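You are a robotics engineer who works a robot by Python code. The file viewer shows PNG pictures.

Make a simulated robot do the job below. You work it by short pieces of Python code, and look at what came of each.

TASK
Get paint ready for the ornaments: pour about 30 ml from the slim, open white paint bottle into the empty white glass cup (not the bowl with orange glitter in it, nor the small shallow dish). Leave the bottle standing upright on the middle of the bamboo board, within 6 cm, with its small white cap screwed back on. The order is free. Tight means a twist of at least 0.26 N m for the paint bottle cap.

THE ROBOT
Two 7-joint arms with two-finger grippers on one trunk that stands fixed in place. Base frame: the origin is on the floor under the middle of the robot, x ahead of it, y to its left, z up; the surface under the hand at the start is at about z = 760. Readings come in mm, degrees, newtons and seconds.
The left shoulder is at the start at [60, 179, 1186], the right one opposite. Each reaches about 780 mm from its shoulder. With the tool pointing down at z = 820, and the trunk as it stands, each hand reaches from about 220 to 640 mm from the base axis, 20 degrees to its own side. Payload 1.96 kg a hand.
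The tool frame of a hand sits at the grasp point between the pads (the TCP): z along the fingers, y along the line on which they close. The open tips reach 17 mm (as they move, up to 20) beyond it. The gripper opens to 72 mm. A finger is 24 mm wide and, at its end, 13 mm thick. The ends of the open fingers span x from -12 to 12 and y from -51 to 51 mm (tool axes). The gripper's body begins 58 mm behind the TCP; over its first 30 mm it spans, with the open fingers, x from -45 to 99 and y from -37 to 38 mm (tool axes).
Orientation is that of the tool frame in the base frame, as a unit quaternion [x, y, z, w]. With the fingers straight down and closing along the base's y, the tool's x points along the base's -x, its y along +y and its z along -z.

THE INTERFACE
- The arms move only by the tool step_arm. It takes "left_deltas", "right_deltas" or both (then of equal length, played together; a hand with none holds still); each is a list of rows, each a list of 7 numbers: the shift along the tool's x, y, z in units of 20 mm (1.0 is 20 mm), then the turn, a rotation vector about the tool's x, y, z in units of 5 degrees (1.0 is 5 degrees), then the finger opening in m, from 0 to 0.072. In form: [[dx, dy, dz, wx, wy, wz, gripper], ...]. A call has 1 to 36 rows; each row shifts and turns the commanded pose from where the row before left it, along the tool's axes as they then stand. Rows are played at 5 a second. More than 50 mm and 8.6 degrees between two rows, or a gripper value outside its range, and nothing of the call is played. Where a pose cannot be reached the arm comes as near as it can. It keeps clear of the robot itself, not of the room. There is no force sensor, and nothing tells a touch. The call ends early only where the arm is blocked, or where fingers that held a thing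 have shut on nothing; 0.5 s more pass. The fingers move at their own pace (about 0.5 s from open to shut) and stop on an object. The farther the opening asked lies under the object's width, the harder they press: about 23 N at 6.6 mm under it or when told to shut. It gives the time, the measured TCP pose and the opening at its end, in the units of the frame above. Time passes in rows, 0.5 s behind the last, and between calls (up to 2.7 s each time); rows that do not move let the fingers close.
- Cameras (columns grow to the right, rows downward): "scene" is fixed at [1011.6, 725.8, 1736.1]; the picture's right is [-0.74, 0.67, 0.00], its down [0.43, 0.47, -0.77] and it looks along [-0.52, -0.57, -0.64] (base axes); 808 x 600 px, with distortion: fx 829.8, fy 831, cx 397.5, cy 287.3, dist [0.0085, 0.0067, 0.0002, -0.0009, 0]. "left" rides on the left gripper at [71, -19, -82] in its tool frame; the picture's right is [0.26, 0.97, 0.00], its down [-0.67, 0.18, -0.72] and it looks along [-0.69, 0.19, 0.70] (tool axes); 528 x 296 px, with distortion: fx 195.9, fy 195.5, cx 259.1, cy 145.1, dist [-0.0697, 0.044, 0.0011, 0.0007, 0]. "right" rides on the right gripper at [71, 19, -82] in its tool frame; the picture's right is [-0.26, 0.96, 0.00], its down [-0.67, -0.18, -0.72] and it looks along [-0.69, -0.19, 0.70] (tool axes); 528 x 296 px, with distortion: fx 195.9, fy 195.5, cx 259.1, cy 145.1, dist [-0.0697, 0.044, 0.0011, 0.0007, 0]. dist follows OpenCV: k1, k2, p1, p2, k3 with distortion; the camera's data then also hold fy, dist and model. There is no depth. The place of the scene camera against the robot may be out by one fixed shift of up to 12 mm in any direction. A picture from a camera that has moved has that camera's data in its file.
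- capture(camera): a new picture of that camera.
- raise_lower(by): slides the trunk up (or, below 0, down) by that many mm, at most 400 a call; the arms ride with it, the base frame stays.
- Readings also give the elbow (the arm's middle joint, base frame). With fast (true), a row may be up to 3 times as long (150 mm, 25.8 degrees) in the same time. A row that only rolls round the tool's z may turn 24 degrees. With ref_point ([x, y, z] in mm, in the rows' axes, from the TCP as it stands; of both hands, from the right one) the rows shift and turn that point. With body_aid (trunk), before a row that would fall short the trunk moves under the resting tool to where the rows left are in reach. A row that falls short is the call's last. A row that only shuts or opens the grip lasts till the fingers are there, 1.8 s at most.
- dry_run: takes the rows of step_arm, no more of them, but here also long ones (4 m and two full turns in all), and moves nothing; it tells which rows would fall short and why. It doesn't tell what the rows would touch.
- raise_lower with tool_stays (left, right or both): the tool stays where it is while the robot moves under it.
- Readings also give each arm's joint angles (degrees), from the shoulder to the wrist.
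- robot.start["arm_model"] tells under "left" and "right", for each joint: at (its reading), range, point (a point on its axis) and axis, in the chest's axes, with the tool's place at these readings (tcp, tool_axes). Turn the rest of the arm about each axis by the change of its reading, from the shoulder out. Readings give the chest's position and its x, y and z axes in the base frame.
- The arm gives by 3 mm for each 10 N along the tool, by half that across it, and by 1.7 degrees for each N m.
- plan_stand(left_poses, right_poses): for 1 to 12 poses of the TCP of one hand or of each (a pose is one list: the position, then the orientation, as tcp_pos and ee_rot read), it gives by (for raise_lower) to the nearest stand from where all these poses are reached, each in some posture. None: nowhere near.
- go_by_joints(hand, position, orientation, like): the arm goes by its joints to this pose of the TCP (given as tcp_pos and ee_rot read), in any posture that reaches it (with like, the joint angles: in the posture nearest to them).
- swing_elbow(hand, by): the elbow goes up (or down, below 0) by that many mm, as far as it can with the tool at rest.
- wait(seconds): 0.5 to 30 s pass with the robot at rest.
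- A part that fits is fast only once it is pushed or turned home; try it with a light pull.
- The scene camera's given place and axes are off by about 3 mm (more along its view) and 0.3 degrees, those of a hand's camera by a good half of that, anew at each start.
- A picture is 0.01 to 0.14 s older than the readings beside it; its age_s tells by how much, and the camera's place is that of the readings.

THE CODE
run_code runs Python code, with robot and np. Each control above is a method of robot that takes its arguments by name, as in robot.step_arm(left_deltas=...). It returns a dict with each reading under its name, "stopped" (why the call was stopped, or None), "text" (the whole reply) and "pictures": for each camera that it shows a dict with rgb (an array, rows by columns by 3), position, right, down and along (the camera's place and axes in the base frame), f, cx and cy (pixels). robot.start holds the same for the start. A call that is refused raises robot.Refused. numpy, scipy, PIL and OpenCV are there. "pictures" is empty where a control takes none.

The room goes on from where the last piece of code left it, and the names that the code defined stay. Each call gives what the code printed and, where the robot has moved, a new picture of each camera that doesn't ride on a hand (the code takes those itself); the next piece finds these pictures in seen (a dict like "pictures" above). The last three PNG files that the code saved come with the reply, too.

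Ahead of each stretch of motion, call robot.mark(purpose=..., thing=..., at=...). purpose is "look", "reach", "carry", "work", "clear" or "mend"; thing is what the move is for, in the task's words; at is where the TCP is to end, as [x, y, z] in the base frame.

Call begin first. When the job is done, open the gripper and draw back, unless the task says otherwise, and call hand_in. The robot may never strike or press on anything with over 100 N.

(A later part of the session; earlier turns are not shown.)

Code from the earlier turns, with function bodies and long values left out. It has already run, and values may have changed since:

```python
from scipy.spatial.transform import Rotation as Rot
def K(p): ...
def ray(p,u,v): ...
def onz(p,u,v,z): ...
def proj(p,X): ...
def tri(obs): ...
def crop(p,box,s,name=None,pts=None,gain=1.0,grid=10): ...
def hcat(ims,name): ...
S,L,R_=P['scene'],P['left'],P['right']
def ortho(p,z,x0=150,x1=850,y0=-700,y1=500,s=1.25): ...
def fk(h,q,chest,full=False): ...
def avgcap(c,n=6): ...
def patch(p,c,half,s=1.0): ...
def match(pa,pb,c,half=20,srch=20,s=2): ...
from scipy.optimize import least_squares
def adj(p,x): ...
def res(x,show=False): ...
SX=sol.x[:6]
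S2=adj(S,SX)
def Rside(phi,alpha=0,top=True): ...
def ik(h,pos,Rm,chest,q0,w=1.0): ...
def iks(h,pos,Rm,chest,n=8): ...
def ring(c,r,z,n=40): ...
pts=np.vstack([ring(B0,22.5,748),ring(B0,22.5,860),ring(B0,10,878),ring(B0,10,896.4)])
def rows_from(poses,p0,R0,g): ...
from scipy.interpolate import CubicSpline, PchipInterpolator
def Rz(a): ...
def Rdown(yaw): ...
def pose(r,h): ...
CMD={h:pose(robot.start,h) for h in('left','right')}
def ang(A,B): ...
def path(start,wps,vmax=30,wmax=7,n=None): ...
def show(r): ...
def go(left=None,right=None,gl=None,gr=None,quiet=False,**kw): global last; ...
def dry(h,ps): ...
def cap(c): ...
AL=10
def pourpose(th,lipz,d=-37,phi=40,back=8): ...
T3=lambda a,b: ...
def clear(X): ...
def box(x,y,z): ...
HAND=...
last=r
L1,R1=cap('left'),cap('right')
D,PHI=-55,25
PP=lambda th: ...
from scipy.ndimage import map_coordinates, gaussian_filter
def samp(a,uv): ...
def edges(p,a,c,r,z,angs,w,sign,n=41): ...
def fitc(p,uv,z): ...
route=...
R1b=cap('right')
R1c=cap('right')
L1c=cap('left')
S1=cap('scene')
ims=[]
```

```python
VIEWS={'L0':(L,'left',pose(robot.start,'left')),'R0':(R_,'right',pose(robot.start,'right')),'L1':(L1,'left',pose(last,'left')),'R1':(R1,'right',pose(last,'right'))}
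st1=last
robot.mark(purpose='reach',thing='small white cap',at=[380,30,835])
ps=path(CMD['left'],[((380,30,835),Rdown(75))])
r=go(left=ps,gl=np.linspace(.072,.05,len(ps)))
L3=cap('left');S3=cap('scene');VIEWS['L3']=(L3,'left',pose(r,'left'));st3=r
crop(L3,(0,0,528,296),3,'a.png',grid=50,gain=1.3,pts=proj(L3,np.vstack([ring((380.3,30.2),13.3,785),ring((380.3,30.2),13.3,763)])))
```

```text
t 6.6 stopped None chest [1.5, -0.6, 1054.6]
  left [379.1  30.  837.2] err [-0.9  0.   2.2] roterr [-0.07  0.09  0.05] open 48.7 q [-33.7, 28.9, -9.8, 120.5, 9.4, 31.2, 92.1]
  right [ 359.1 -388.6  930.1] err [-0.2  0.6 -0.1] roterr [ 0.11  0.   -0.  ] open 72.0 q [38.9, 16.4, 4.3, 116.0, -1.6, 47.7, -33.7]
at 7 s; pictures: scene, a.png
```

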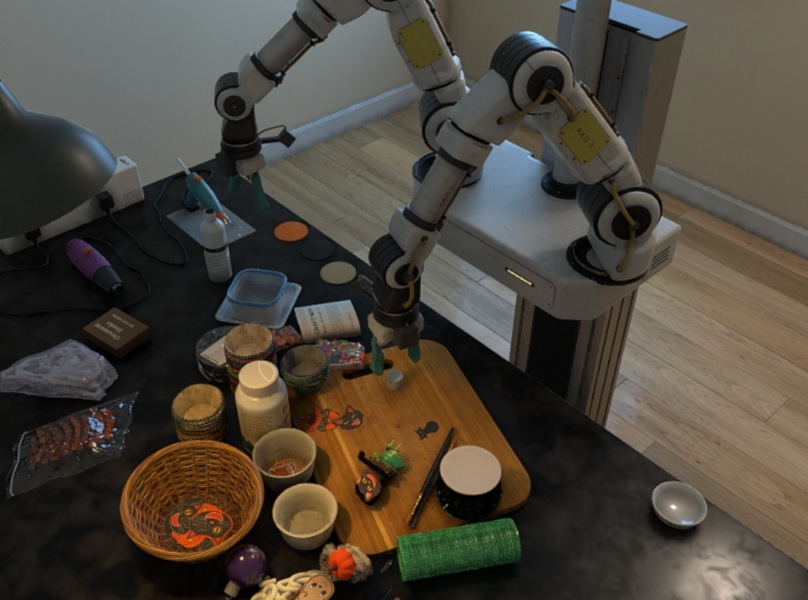

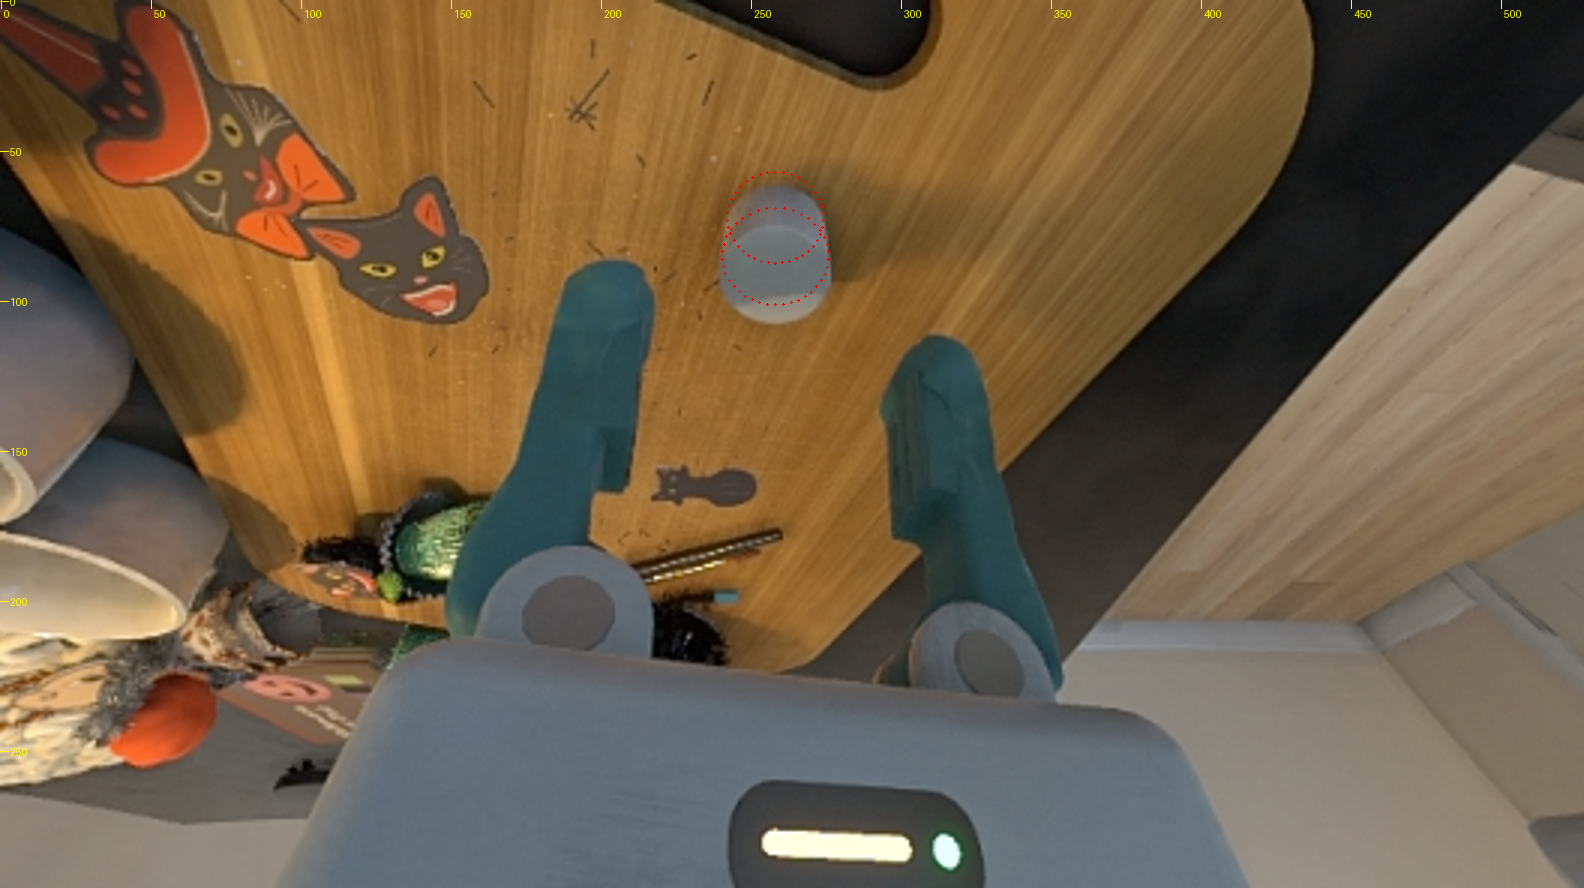

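```python
def mount(p,Rm,x,pn=np.zeros(6)):
    return adj(p,np.r_[Rm@x[:3],Rm@x[3:6]]+pn)
def gray(p): return p['rgb'].astype(float).mean(2)
def blue_(p): a=p['rgb'].astype(float); return a[...,2]
VIEWS['S']=(S,'scene',None)
TR={}
def track(nm,c,ref,others,half,pl,thr=.85):
    t={}
    for k in others:
        p=S2 if k=='S' else VIEWS[k][0]
        ua,ub,d,sc=match(VIEWS[ref][0],p,c,half,12,4)
        if sc>thr and np.abs(d).max()<11.5: t[ref]=ua;t[k]=ub
        print(nm,k,d[:2],round(sc,2),end=' | ')
    print()
    if t: TR[nm]=(t,pl)
track('cat',(409,135,767),'L1',['L0','L3','S'],22,'b')
track('catface',(482,37,767),'L1',['L0','L3','S'],20,'b')
track('hat',(525,0,767),'L1',['L0','L3','S'],20,'b')
track('corner',(385,311,767),'L1',['L0','S'],28,'b')
track('scratch',(424,2,767),'L3',['L1'],12,'b',.6)
track('corner2',(268,-2,767),'L3',['S'],22,'')
track('mat1',(399,-495,752),'R1',['R0'],14,'t')
track('mat2',(399,-666,752),'R0',['R1','S'],12,'t')
track('mat3',(290,-495,752),'R1',['S'],8,'t',.7)
track('dot2',(326,-505,752),'R1',['R0','S'],7,'t',.7)
track('dot3',(311,-524,752),'R1',['R0','S'],7,'t',.7)
track('cable',(462,-503,753),'R1',['R0','S'],20,'',.7)
t={}
for k,c in(('L1',(380.3,30.2)),('L3',(381.5,35)),('S',(380.3,30.2))):
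    p=S2 if k=='S' else VIEWS[k][0]
    angs=np.arange(0,180,8) if k=='L3' else np.arange(120,300,8) if k=='S' else np.arange(-50,130,8)
    uv=edges(p,blue_(p),c,13.3,785,angs,4,-1);x,sd=fitc(p,uv,785);print(k,x,sd);t[k]=proj(p,[x[0],x[1],785])[0]
TR['cap']=(t,'')
TR['mouth']=({'S':(208.9,210.7),'R0':(251.5,95.8),'R1':(247.4,173.0)},'')
TR['cup']=({'S':(304.3,509.3),'L0':(284.3,136.4)},'')
FT=[(np.array([402.2,10.2,1079]),np.array([373.2,226.2])),(np.array([359.3,-389.2,1043.2]),np.array([239.0,133.3]))]
def BA():
    names=list(TR);vs=[k for k in VIEWS if k!='S']
    X0=[tri([((S2 if k=='S' else VIEWS[k][0]),*uv) for k,uv in TR[n][0].items()])[0] for n in names]
    def cams(x):
        c={'S':adj(S,x[:6])}
        for i,k in enumerate(vs):
            p,h,(pp,Rm)=VIEWS[k];c[k]=mount(p,Rm,x[6:12] if h=='left' else x[12:18],x[20+6*i:26+6*i])
        return c
    o=20+6*len(vs)
    def f(x,pr=False):
        c=cams(x);r=[]
        for i,n in enumerate(names):
            X=x[o+3*i:o+3*i+3];e=np.concatenate([proj(c[k],X)[0]-uv for k,uv in TR[n][0].items()]);r+=list(e/.35)
            if TR[n][1]: r.append((X[2]-x[18 if TR[n][1]=='b' else 19])/.6)
            if pr: print(n,X,e)
        for X,uv in FT:
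            r+=list((proj(c['S'],X)[0]-uv)/1.0)
            if pr: print('tip',r[-2:])
        r+=list(x[:3]/7)+list(x[3:6]/.3)+list(x[6:9]/2)+list(x[9:12]/.25)+list(x[12:15]/2)+list(x[15:18]/.25)
        r+=list((x[20:o].reshape(-1,6)/[.7,.7,.7,.07,.07,.07]).ravel());return np.array(r)
    s=least_squares(f,np.r_[SX,np.zeros(12),765,750,np.zeros(6*len(vs)),np.ravel(X0)],loss='soft_l1',f_scale=2.5,diff_step=None)
    f(s.x,True);print('cost',s.cost,'\nS',s.x[:6],'\nL',s.x[6:12],'\nR',s.x[12:18],'\nboard,table',s.x[18:20]);print(vs,s.x[20:o].reshape(-1,6))
    return s.x,cams(s.x)
bx,CAM=BA()
```

```text
cat L0 [-0.5  -1.25] 0.98 | cat L3 [1.25 5.25] 0.98 | cat S [ 1.5 -0. ] 0.97 | 
catface L0 [-1. -1.] 0.95 | catface L3 [3.5  2.75] 0.91 | catface S [0.5  2.75] 0.94 | 
hat L0 [-1.25 -0.75] 0.98 | hat L3 [4.5 2. ] 0.93 | hat S [-0.    4.25] 0.98 | 
corner L0 [-0.25 -1.75] 0.99 | corner S [ 2.5  -2.25] 0.96 | 
scratch L1 [-2.  -1.5] 0.91 | 
corner2 S [11.25  2.75] 0.89 | 
mat1 R0 [-1.75  2.5 ] 1.0 | 
mat2 R1 [ 2.5  -4.25] 0.84 | mat2 S [ 3.25 11.75] 0.99 | 
mat3 S [4.25 8.75] 0.96 | 
dot2 R0 [-1.    2.75] 0.99 | dot2 S [2.75 9.5 ] 0.91 | 
dot3 R0 [  4.75 -12.  ] 0.52 | dot3 S [ 3.25 10.5 ] 0.94 | 
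cable R0 [-2.5   2.75] 0.82 | cable S [-2.75  9.5 ] 0.58 | 
L1 [380.72  30.84  13.52] 0.09318564518423167
L3 [380.43  35.31  14.29] 0.14456771342598315
S [380.52  30.73  12.92] 0.22757339394110965
cat [407.81 132.05 771.29] [-0.02 -0.08 -0.15 -0.08  0.05  0.08 -0.05  0.23]
catface [479.22  36.92 771.23] [-0.05 -0.01  0.04  0.02  0.04 -0.04 -0.02  0.1 ]
hat [521.2    1.37 770.95] [ 0.17 -0.04  0.2  -0.   -0.06 -0.08  0.09 -0.01]
corner [384.4  304.77 770.48] [ 0.12  0.15 -0.17  0.07  0.1  -0.19]
scratch [421.2    1.2  770.92] [ 0.08  0.02 -0.12  0.13]
corner2 [274.21  -3.26 771.83] [-0.16 -0.09  0.33 -0.44]
mat1 [ 394.54 -488.4   759.51] [-0.01  0.08  0.01 -0.09]
mat3 [ 289.56 -488.37  759.57] [-0.03  0.04  0.09  0.05]
dot2 [ 324.15 -497.93  759.51] [ 0.   -0.04  0.04  0.01 -0.07 -0.05]
dot3 [ 309.68 -516.11  759.57] [ 0.04 -0.08 -0.14 -0.03]
cable [ 456.01 -496.69  759.07] [ 0.05  0.01 -0.06 -0.02]
cap [379.84  29.96 792.74] [-0.09 -0.08  0.07  0.12 -0.23  0.14]
mouth [ 425.22 -415.55  903.76] [ 0.07 -0.07 -0.08  0.19  0.06 -0.11]
cup [646.67 146.06 806.84] [-0.18 -0.05  0.34 -0.16]
tip [np.float64(0.1938065770972912), np.float64(1.1734516846073006)]
tip [np.float64(0.261854520643368), np.float64(1.0448841722168538)]
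cost 11.23694962649883 
S [-2.07 -0.32 -0.46 -0.08  0.44 -0.13] 
L [-1.08  0.72  3.79 -0.04 -0.05 -0.15] 
R [-0.06  1.24  1.68 -0.05  0.04  0.03] 
board,table [770.98 759.54]
['L0', 'R0', 'L1', 'R1', 'L3'] [[-0.01  0.3  -0.39  0.    0.01  0.02]
 [ 0.2  -0.3   0.2  -0.01 -0.01 -0.01]
 [ 0.07 -0.14  0.28  0.01 -0.    0.01]
 [-0.19  0.46 -0.4   0.01  0.01  0.01]
 [ 0.08  0.06 -0.26  0.   -0.02 -0.01]]
at 7 s; pictures: none, as the robot has not moved
```

```python
def sync(h,rot=False):
    p,Rm=pose(last,h);CMD[h]=(p,Rm if rot else CMD[h][1])
sync('left')
robot.mark(purpose='reach',thing='small white cap',at=[380,30,796])
ps=path(CMD['left'],[((379.9,30.1,796),Rdown(75))],n=6)
r=go(left=ps,gl=np.linspace(.05,.04,6))
L4=cap('left');S4=cap('scene');VIEWS['L4']=(L4,'left',pose(r,'left'));st4=r
L4a=mount(L4,pose(r,'left')[1],bx[6:12]);S2=adj(S,bx[:6])
cp=np.vstack([ring((379.8,30),13.3,792.7),ring((379.8,30),13.3,771)])
hcat([crop(L4,(190,70,330,200),6,gain=1.3,pts=proj(L4a,cp)),crop(S4,(360,340,430,410),10,gain=1.5)],'a.png')
```

```text
t 8.3 stopped None chest [1.5, -0.6, 1054.6]
  left [379.5  31.4 795.2] err [-0.4  1.3 -0.8] roterr [-0.25 -0.05  0.05] open 39.8 q [-32.0, 36.2, -7.9, 119.2, 11.4, 25.1, 90.2]
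  right [ 359.  -388.6  930.1] err [-0.3  0.6 -0.1] roterr [ 0.11  0.   -0.  ] open 72.0 q [38.9, 16.4, 4.3, 116.1, -1.6, 47.7, -33.7]
at 8 s; pictures: scene, a.png
```

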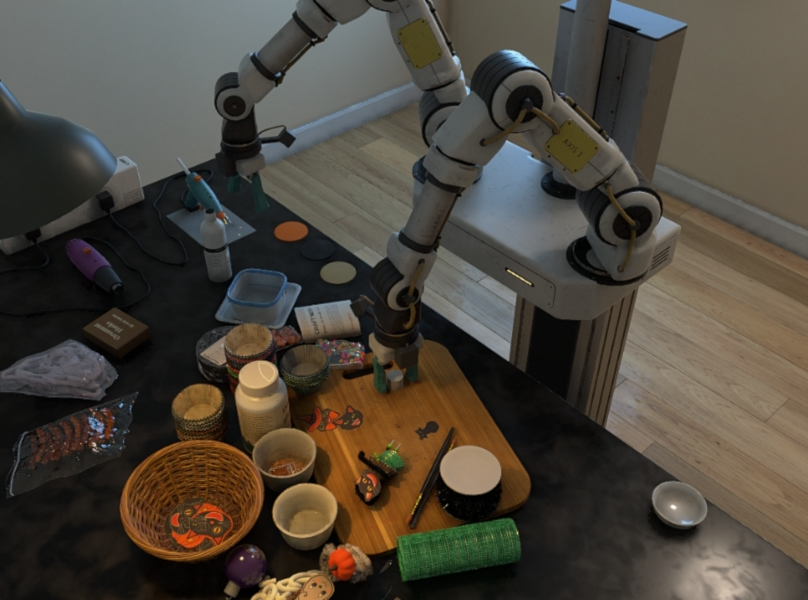

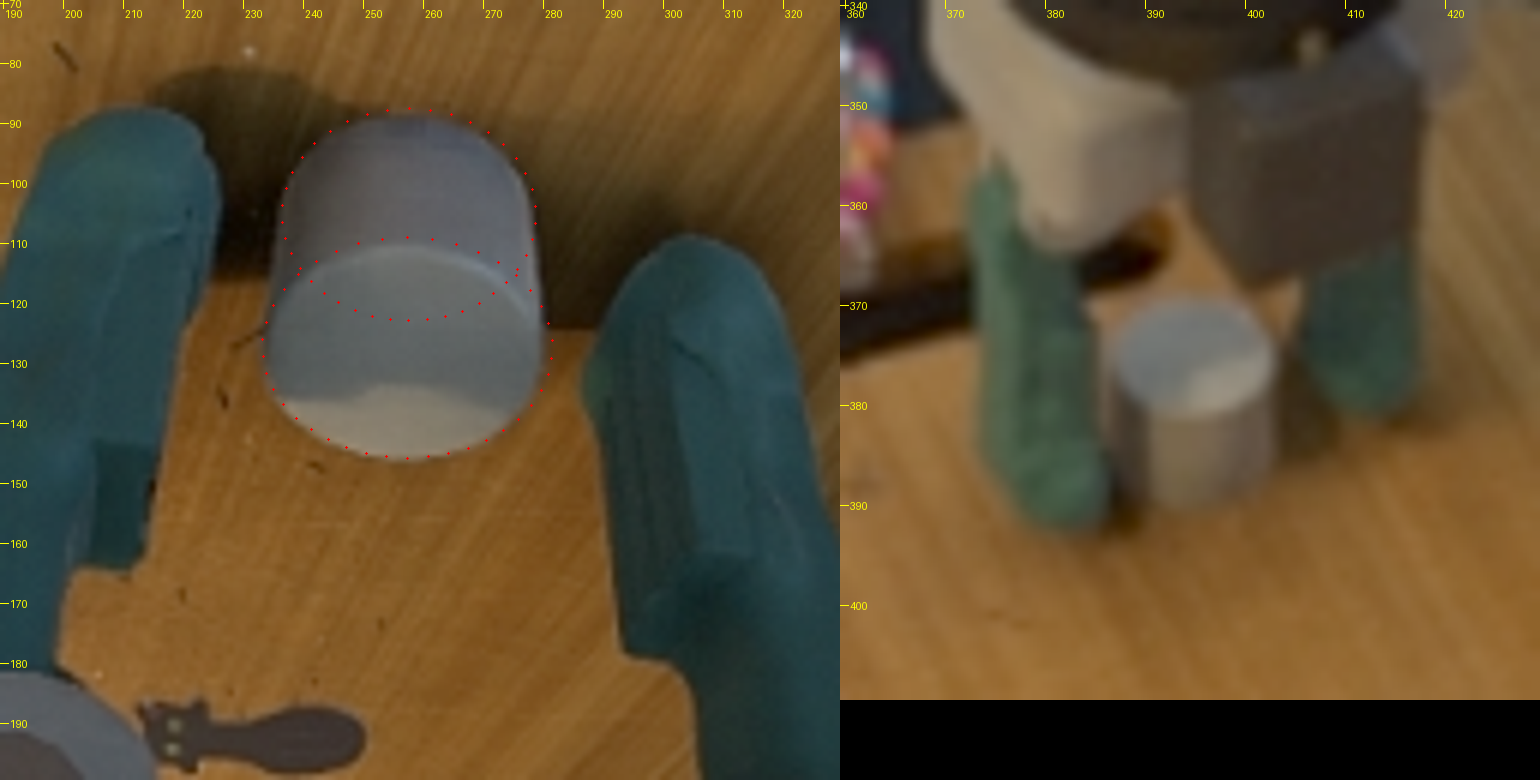

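```python
p=CMD['left'][0]+[0.3,-0.7,0]
r=go(left=[(p,Rdown(75))]*3,gl=[.032,.016,.016])
L5=cap('left');st5=r
if 21<r['left_opening']<28:
    robot.mark(purpose='carry',thing='small white cap',at=[350,290,955])
    ps=path(CMD['left'],[((380,34,840),Rdown(78)),((368,130,925),Rdown(115)),((350,290,955),Rdown(165))])
    print(dry('left',ps));r=go(left=ps)
L6=cap('left');st6=r;VIEWS['L6']=(L6,'left',pose(r,'left'))
hcat([crop(L5,(190,70,330,200),5,gain=1.3),crop(L6,(190,70,330,200),5,gain=1.3)],'a.png')
```

```text
t 9.7 stopped None chest [1.6, -0.6, 1054.6]
  left [380.1  30.3 795.5] err [-0.1  0.9 -0.5] roterr [-0.14  0.18  0.05] open 26.0 q [-32.2, 36.4, -8.0, 118.8, 11.3, 25.5, 90.5]
  right [ 359.1 -388.5  930.1] err [-0.2  0.7 -0.1] roterr [ 0.11  0.   -0.  ] open 72.0 q [38.9, 16.4, 4.3, 116.0, -1.6, 47.7, -33.7]
every row is in reach
t 13.8 stopped None chest [2.1, -0.6, 1055.3]
  left [350.9 291.  954.3] err [ 0.9  1.  -0.7] roterr [-0.21  0.14 -0.4 ] open 26.0 q [-19.0, 5.3, -41.6, 127.2, 4.9, 49.2, 139.0]
  right [ 359.2 -387.2  929.9] err [-0.1  2.  -0.3] roterr [ 0.11  0.   -0.  ] open 72.0 q [38.8, 16.5, 4.3, 115.9, -1.7, 47.7, -33.6]
at 14 s; pictures: scene, a.png
```

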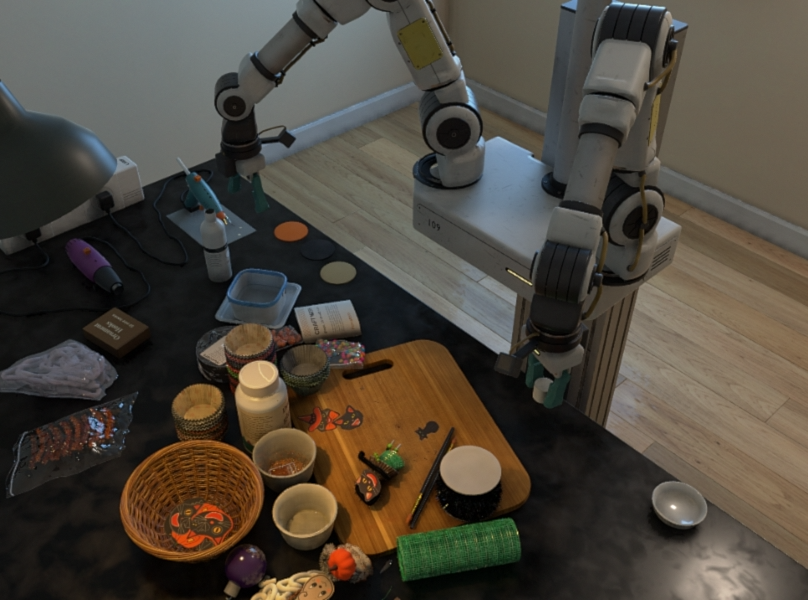

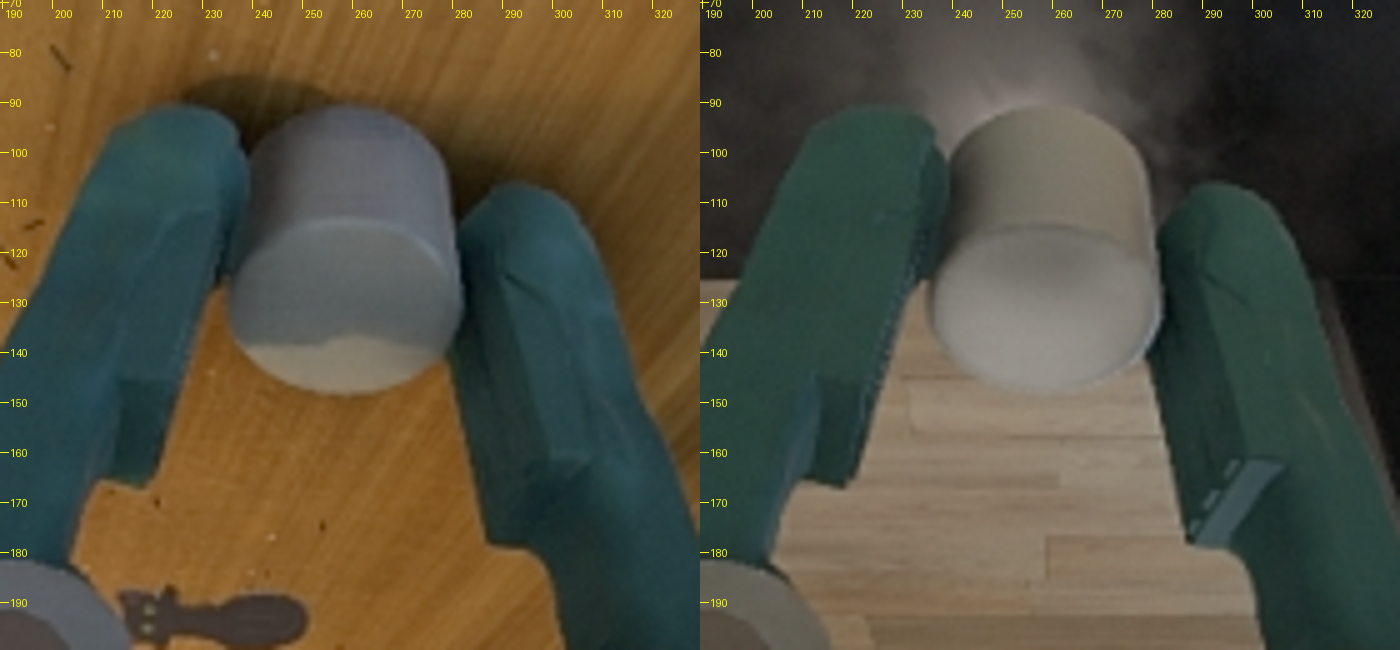

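```python
L2,R2=CAM['L0'],CAM['R0']
B0=np.array([425.2,-415.5]);CUP=np.array([646.7,146.1])
pts=np.vstack([ring(B0,22,761),ring(B0,22,868),ring(B0,10,886),ring(B0,10,903.8)])
hcat([crop(S,(185,195,250,295),9,gain=1.5,pts=proj(S2,pts)),crop(R1,(220,70,280,190),8,gain=1.2,pts=proj(CAM['R1'],pts))],'a.png')
dec=T3((258.5,375),(L2,215,130.5));spool=T3((470.5,470),(L2,378,84));blue=T3((305,361),(L2,205.5,53));tall=T3((249,341),(R2,458,113));wh=T3((368,485),(L2,306.5,105));wb=T3((391,459),(L2,309,83));gl=T3((283.8,452),(L2,253.7,120.6));bo=T3((257,287.5),(R2,333,44))
g1,g2=onz(S2,402,558,787),onz(S2,516,539,787);pump=onz(S2,341,563,800)
print(dec,spool,blue,tall,wh,wb,gl,bo,g1,g2,pump)
CYL={'dec':(dec[:2],38,874),'declid':(dec[:2],28,dec[2]+2),'spool':(spool[:2],48,spool[2]+3),'blue':(blue[:2],40,blue[2]+2),'tall':(tall[:2],40,tall[2]+3),'wh':(wh[:2],25,802),'wb':(wb[:2],25,800),'glit':(gl[:2],46,gl[2]+1),'cup':(CUP,44,808),'pump':(pump[:2],25,815),'basket':((755,40),100,821),'box':(bo[:2],62,bo[2]+2),'board':((444,113),230,772),'table':((444,0),2000,760)}
HM=49;OFF=3
BOT=(np.vstack([ring((0,0),22,z,16) for z in np.linspace(-95,13,12)]+[ring((0,0),18,24,16),ring((0,0),10,32,16),ring((0,0),10,HM,16)])+[OFF,0,0])@Rside(0,AL,False)
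def side(xy,z,phi): return np.r_[xy,z]-Rz(phi)@[OFF,0,0],Rside(phi,AL,False)
def pourpose(th,lipz,d,phi,back=6):
    dv=np.array([np.cos(np.radians(d)),np.sin(np.radians(d)),0]);n=np.cross([0,0,1],dv)
    T=Rot.from_rotvec(n*np.radians(th)).as_matrix()
    return np.r_[CUP,lipz]-back*dv-T@(Rz(phi)@[OFF,0,HM]+9*dv),T@Rside(phi,AL,False)
LZ=PchipInterpolator([0,30,45,55,70,85,100,120],[1000,958,930,912,881,855,838,830])
for th in(0,20,40,55,65,75,85,95,105,115):
    p,Rm=PP(th);print(th,p,clear(BOT@Rm.T+p),clear(HAND@Rm.T+p))
route=[((350,-400,868),Rside(-12,AL,False)),side(B0,855,-12),side((440,-405),950,-10),side((515,-220),1015,0),side((520,30),1015,PHI),PP(20)]+[PP(t) for t in(40,55,70,85,100,115,70,30)]+[side((447,103),910,40),side((447,103),867,40)]
print(dry('right',route))
lroute=[CMD['left']]*len(route)+[((447,103,955),Rdown(150)),((447,103,922),Rdown(150))]+[((447,103,921),Rdown(150-40*i)) for i in range(1,9)]
route2=route+[route[-1]]*10
print(robot.dry_run(left_deltas=rows_from([(np.array(p,float),R) for p,R in lroute],*CMD['left'],.016),right_deltas=rows_from([(np.array(p,float),R) for p,R in route2],*CMD['right'],.044))['text'])
```

```text
[591.58 -24.06 894.87] [448.1  261.82 830.4 ] [482.   -66.12 820.22] [ 554.82 -102.75  883.19] [551.17 165.38 793.9 ] [497.63 149.57 791.69] [612.3   55.06 814.47] [ 424.06 -281.45  807.49] [590.33 278.27 787.  ] [459.36 358.11 787.  ] [658.32 237.89 800.  ]
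0 [635.38 157.12 951.  ] ('cup', 48) ('wh', 64)
20 [626.09 170.38 930.91] ('cup', 26) ('wh', 56)
40 [618.59 181.1  908.1 ] ('pump', 29) ('spool', 47)
55 [614.68 186.67 891.69] ('roll', 16) ('spool', 38)
65 [613.06 188.99 879.02] ('roll', 11) ('cup', 27)
75 [612.28 190.11 868.11] ('roll', 12) ('cup', 19)
85 [612.36 189.99 860.21] ('roll', 18) ('cup', 10)
95 [613.32 188.63 855.98] ('cup', 25) ('cup', 8)
105 [615.1  186.07 856.93] ('cup', 24) ('glit', 9)
115 [617.67 182.4  860.02] ('cup', 22) ('glit', 11)
every row is in reach
every row is in reach
at 14 s; pictures: scene, a.png
```

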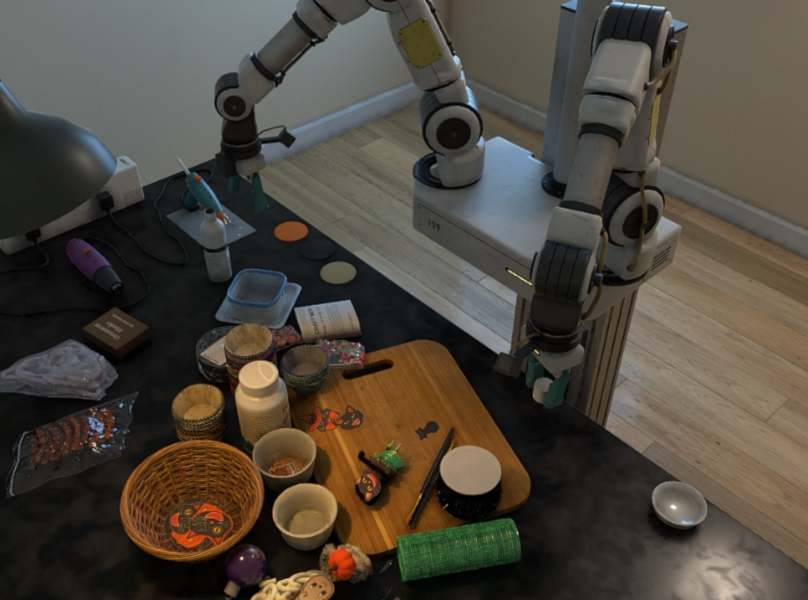

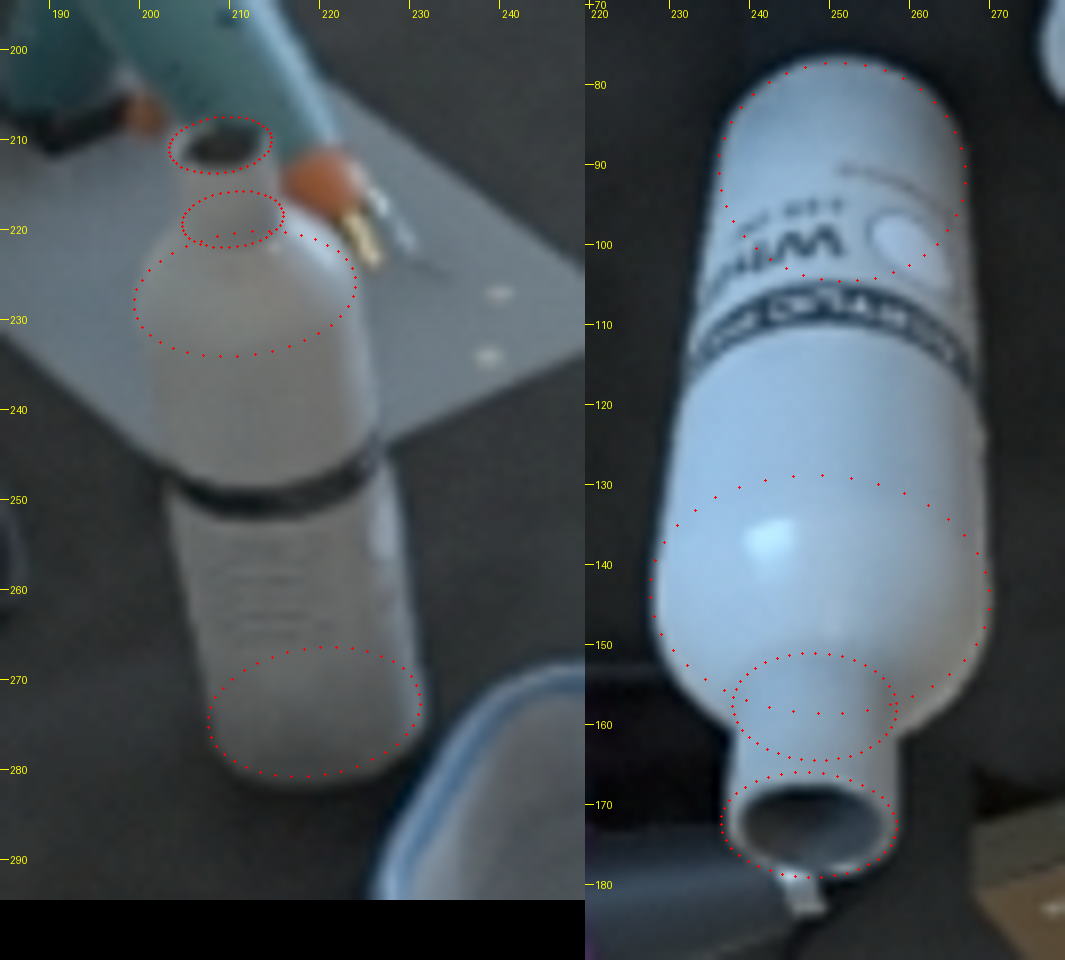

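```python
sync('right')
robot.mark(purpose='reach',thing='slim white paint bottle',at=[362,-402,868])
ps=path(CMD['right'],[((362,-402,868),Rside(-12,AL,False))])
print([clear(HAND@Rm.T+p) for p,Rm in ps][-4:],dry('right',ps))
r=go(right=ps)
R3=cap('right');VIEWS['R3']=(R3,'right',pose(r,'right'));R3a=mount(R3,pose(r,'right')[1],bx[12:18])
crop(R3,(0,0,528,296),3,'a.png',grid=50,gain=1.3,pts=proj(R3a,pts))
```

```text
[('table', 44), ('table', 32), ('table', 25), ('table', 23)] every row is in reach
t 19.2 stopped None chest [0.5, -1.7, 1055.6]
  left [351.6 290.8 953.7] err [ 1.6  0.8 -1.3] roterr [-0.1   0.13 -0.4 ] open 26.0 q [-19.1, 5.2, -41.6, 127.1, 4.8, 49.3, 139.0]
  right [ 360.4 -401.7  868.4] err [-1.6  0.3  0.4] roterr [ 0.07 -0.14 -0.07] open 72.0 q [105.4, 60.6, 38.5, 140.1, -56.8, -56.1, -28.5]
at 19 s; pictures: scene, a.png
```

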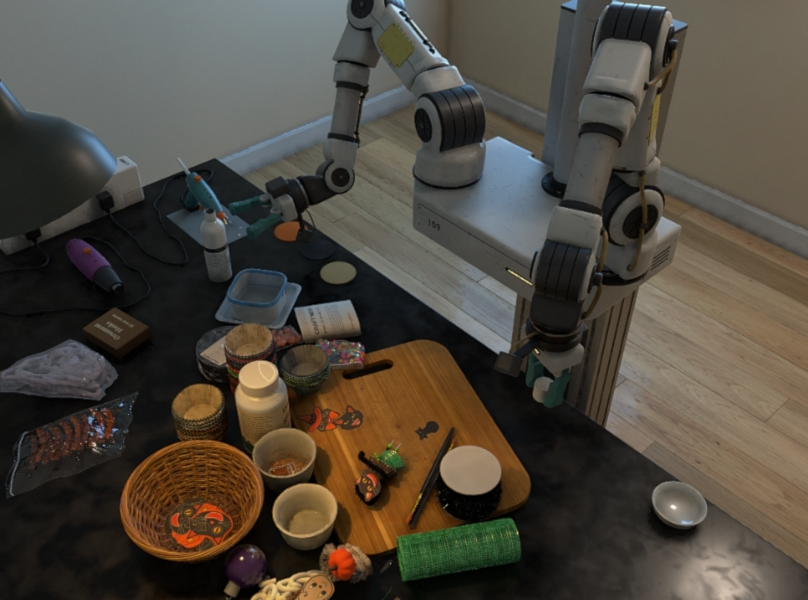

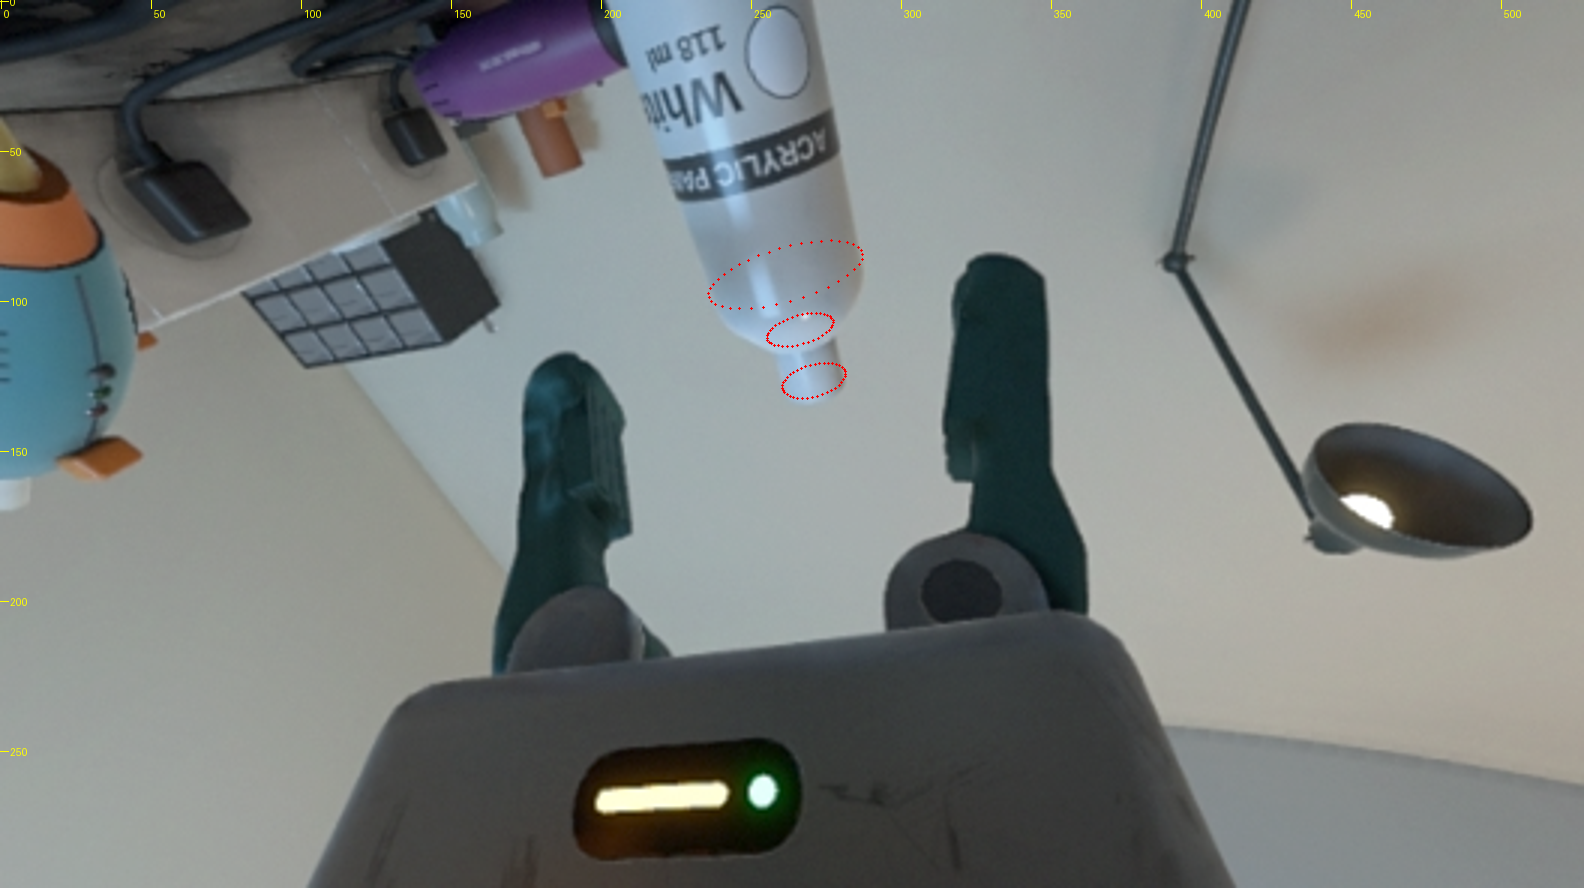

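```python
B0=np.array([425.0,-416.0])
g=side(B0,855.5,-12);robot.mark(purpose='reach',thing='slim white paint bottle',at=list(map(float,g[0])))
g=(g[0]+[0.8,0,0],g[1])
ps=path(CMD['right'],[g],n=7)
r=go(right=ps,gr=[.072]*5+[.066,.06]);R4=cap('right');stR4=r
r=go(right=[g]*3,gr=[.05,.034,.034]);R5=cap('right');stR5=r
hcat([crop(R,(150,0,380,230),4,grid=20,gain=1.3,pts=proj(mount(R,pose(s,'right')[1],bx[12:18]),pts)) for R,s in((R4,stR4),(R5,stR5))],'a.png')
```

```text
t 21.1 stopped None chest [0.8, -1.8, 1055.7]
  left [351.9 290.8 953.6] err [ 1.9  0.8 -1.4] roterr [-0.1   0.13 -0.4 ] open 26.0 q [-19.1, 5.2, -41.6, 127.1, 4.8, 49.2, 139.0]
  right [ 422.7 -415.9  856.8] err [-0.17 -0.52  1.3 ] roterr [ 0.16 -0.23  0.17] open 60.0 q [95.9, 66.9, 41.9, 129.2, -48.8, -52.8, -30.3]
t 22.5 stopped None chest [0.8, -1.8, 1055.8]
  left [351.9 290.7 953.6] err [ 1.9  0.7 -1.4] roterr [-0.1   0.13 -0.4 ] open 26.0 q [-19.1, 5.2, -41.6, 127.2, 4.8, 49.2, 139.0]
  right [ 422.7 -415.8  856.8] err [-0.17 -0.42  1.3 ] roterr [ 0.16 -0.23  0.17] open 41.1 q [95.9, 66.8, 41.9, 129.2, -48.7, -52.8, -30.3]
at 23 s; pictures: scene, a.png
```

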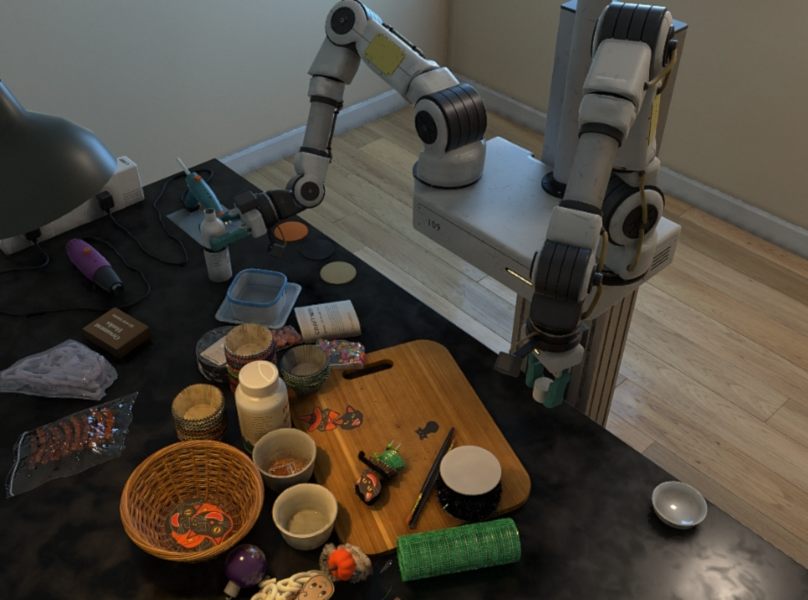

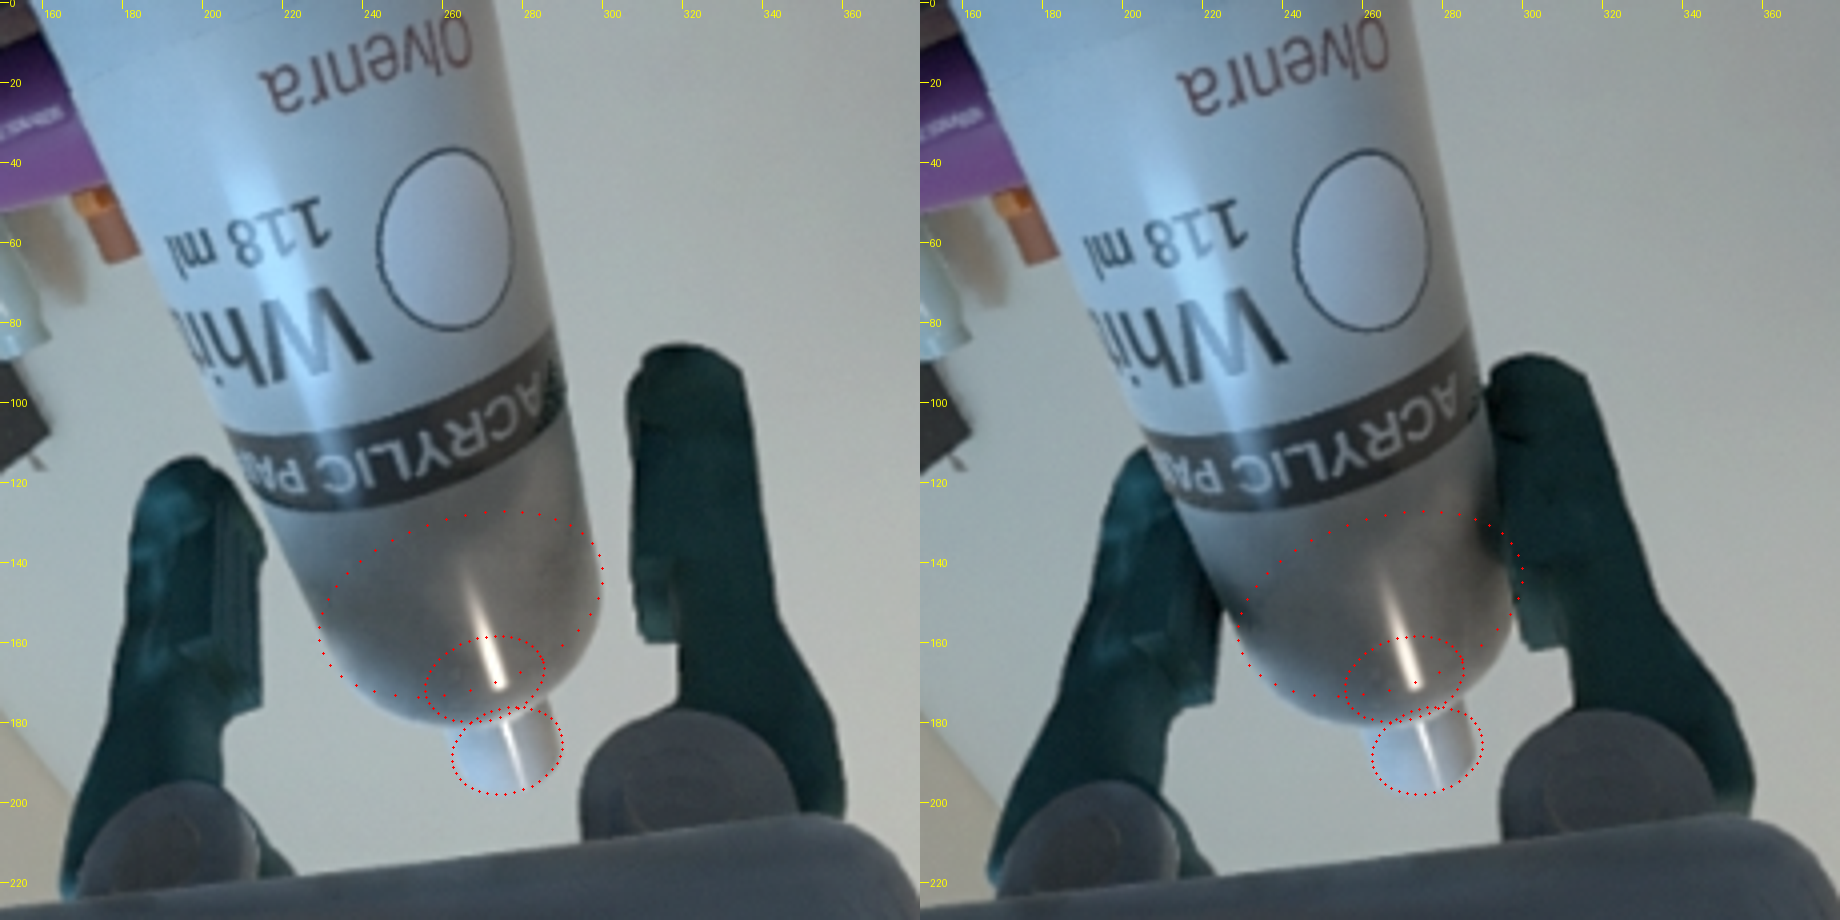

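```python
HM=903.8-856.8;OFF=2.4
zs=np.arange(2.25,144,.5);rin=np.interp(zs,[0,108,113,118,123,126,144],[20.5,20.5,19.3,16.3,11.5,8,8])
def Vcap(th,head=0):
    t=np.radians(th);lev=144*np.cos(t)-8*np.sin(t)+head
    x0=np.clip((zs*np.cos(t)-lev)/np.sin(t)/rin,-1,1)
    return (rin**2*(np.arccos(x0)-x0*np.sqrt(1-x0**2))).sum()*.5/1000
print([(t,round(Vcap(t))) for t in(1,30,40,50,55,60,65,70,72,74,76,78,80,82,84,86,88,90,92,95,100,110)])
Se=avgcap('scene',8);Sea=adj(Se,bx[:6])
g_=gray(Se)
uv=edges(Sea,g_,CUP,43,807,np.r_[np.arange(-120,60,6)],4,-1);print('rim',fitc(Sea,uv,807))
cpts=np.vstack([ring(CUP,43,807,60),ring(CUP,39.5,807,60),ring(CUP,29,765,60),ring(CUP,32,760,60)])
hcat([crop(Se,(262,472,348,558),10,gain=1.0),crop(Se,(262,472,348,558),10,gain=1.0,pts=proj(Sea,cpts))],'a.png')
hcat([crop(L,(260,108,310,158),16,pts=proj(CAM['L0'],cpts)),crop(L1,(263,147,313,197),16,pts=proj(CAM['L1'],cpts))],'b.png')
```

```text
[(1, 159), (30, 158), (40, 157), (50, 157), (55, 155), (60, 152), (65, 148), (70, 141), (72, 138), (74, 133), (76, 127), (78, 119), (80, 107), (82, 94), (84, 81), (86, 67), (88, 53), (90, 39), (92, 27), (95, 12), (100, 3), (110, 0)]
rim (array([646.03, 146.45,  43.29]), np.float64(0.1806752438421893))
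at 23 s; pictures: a.png, b.png
```

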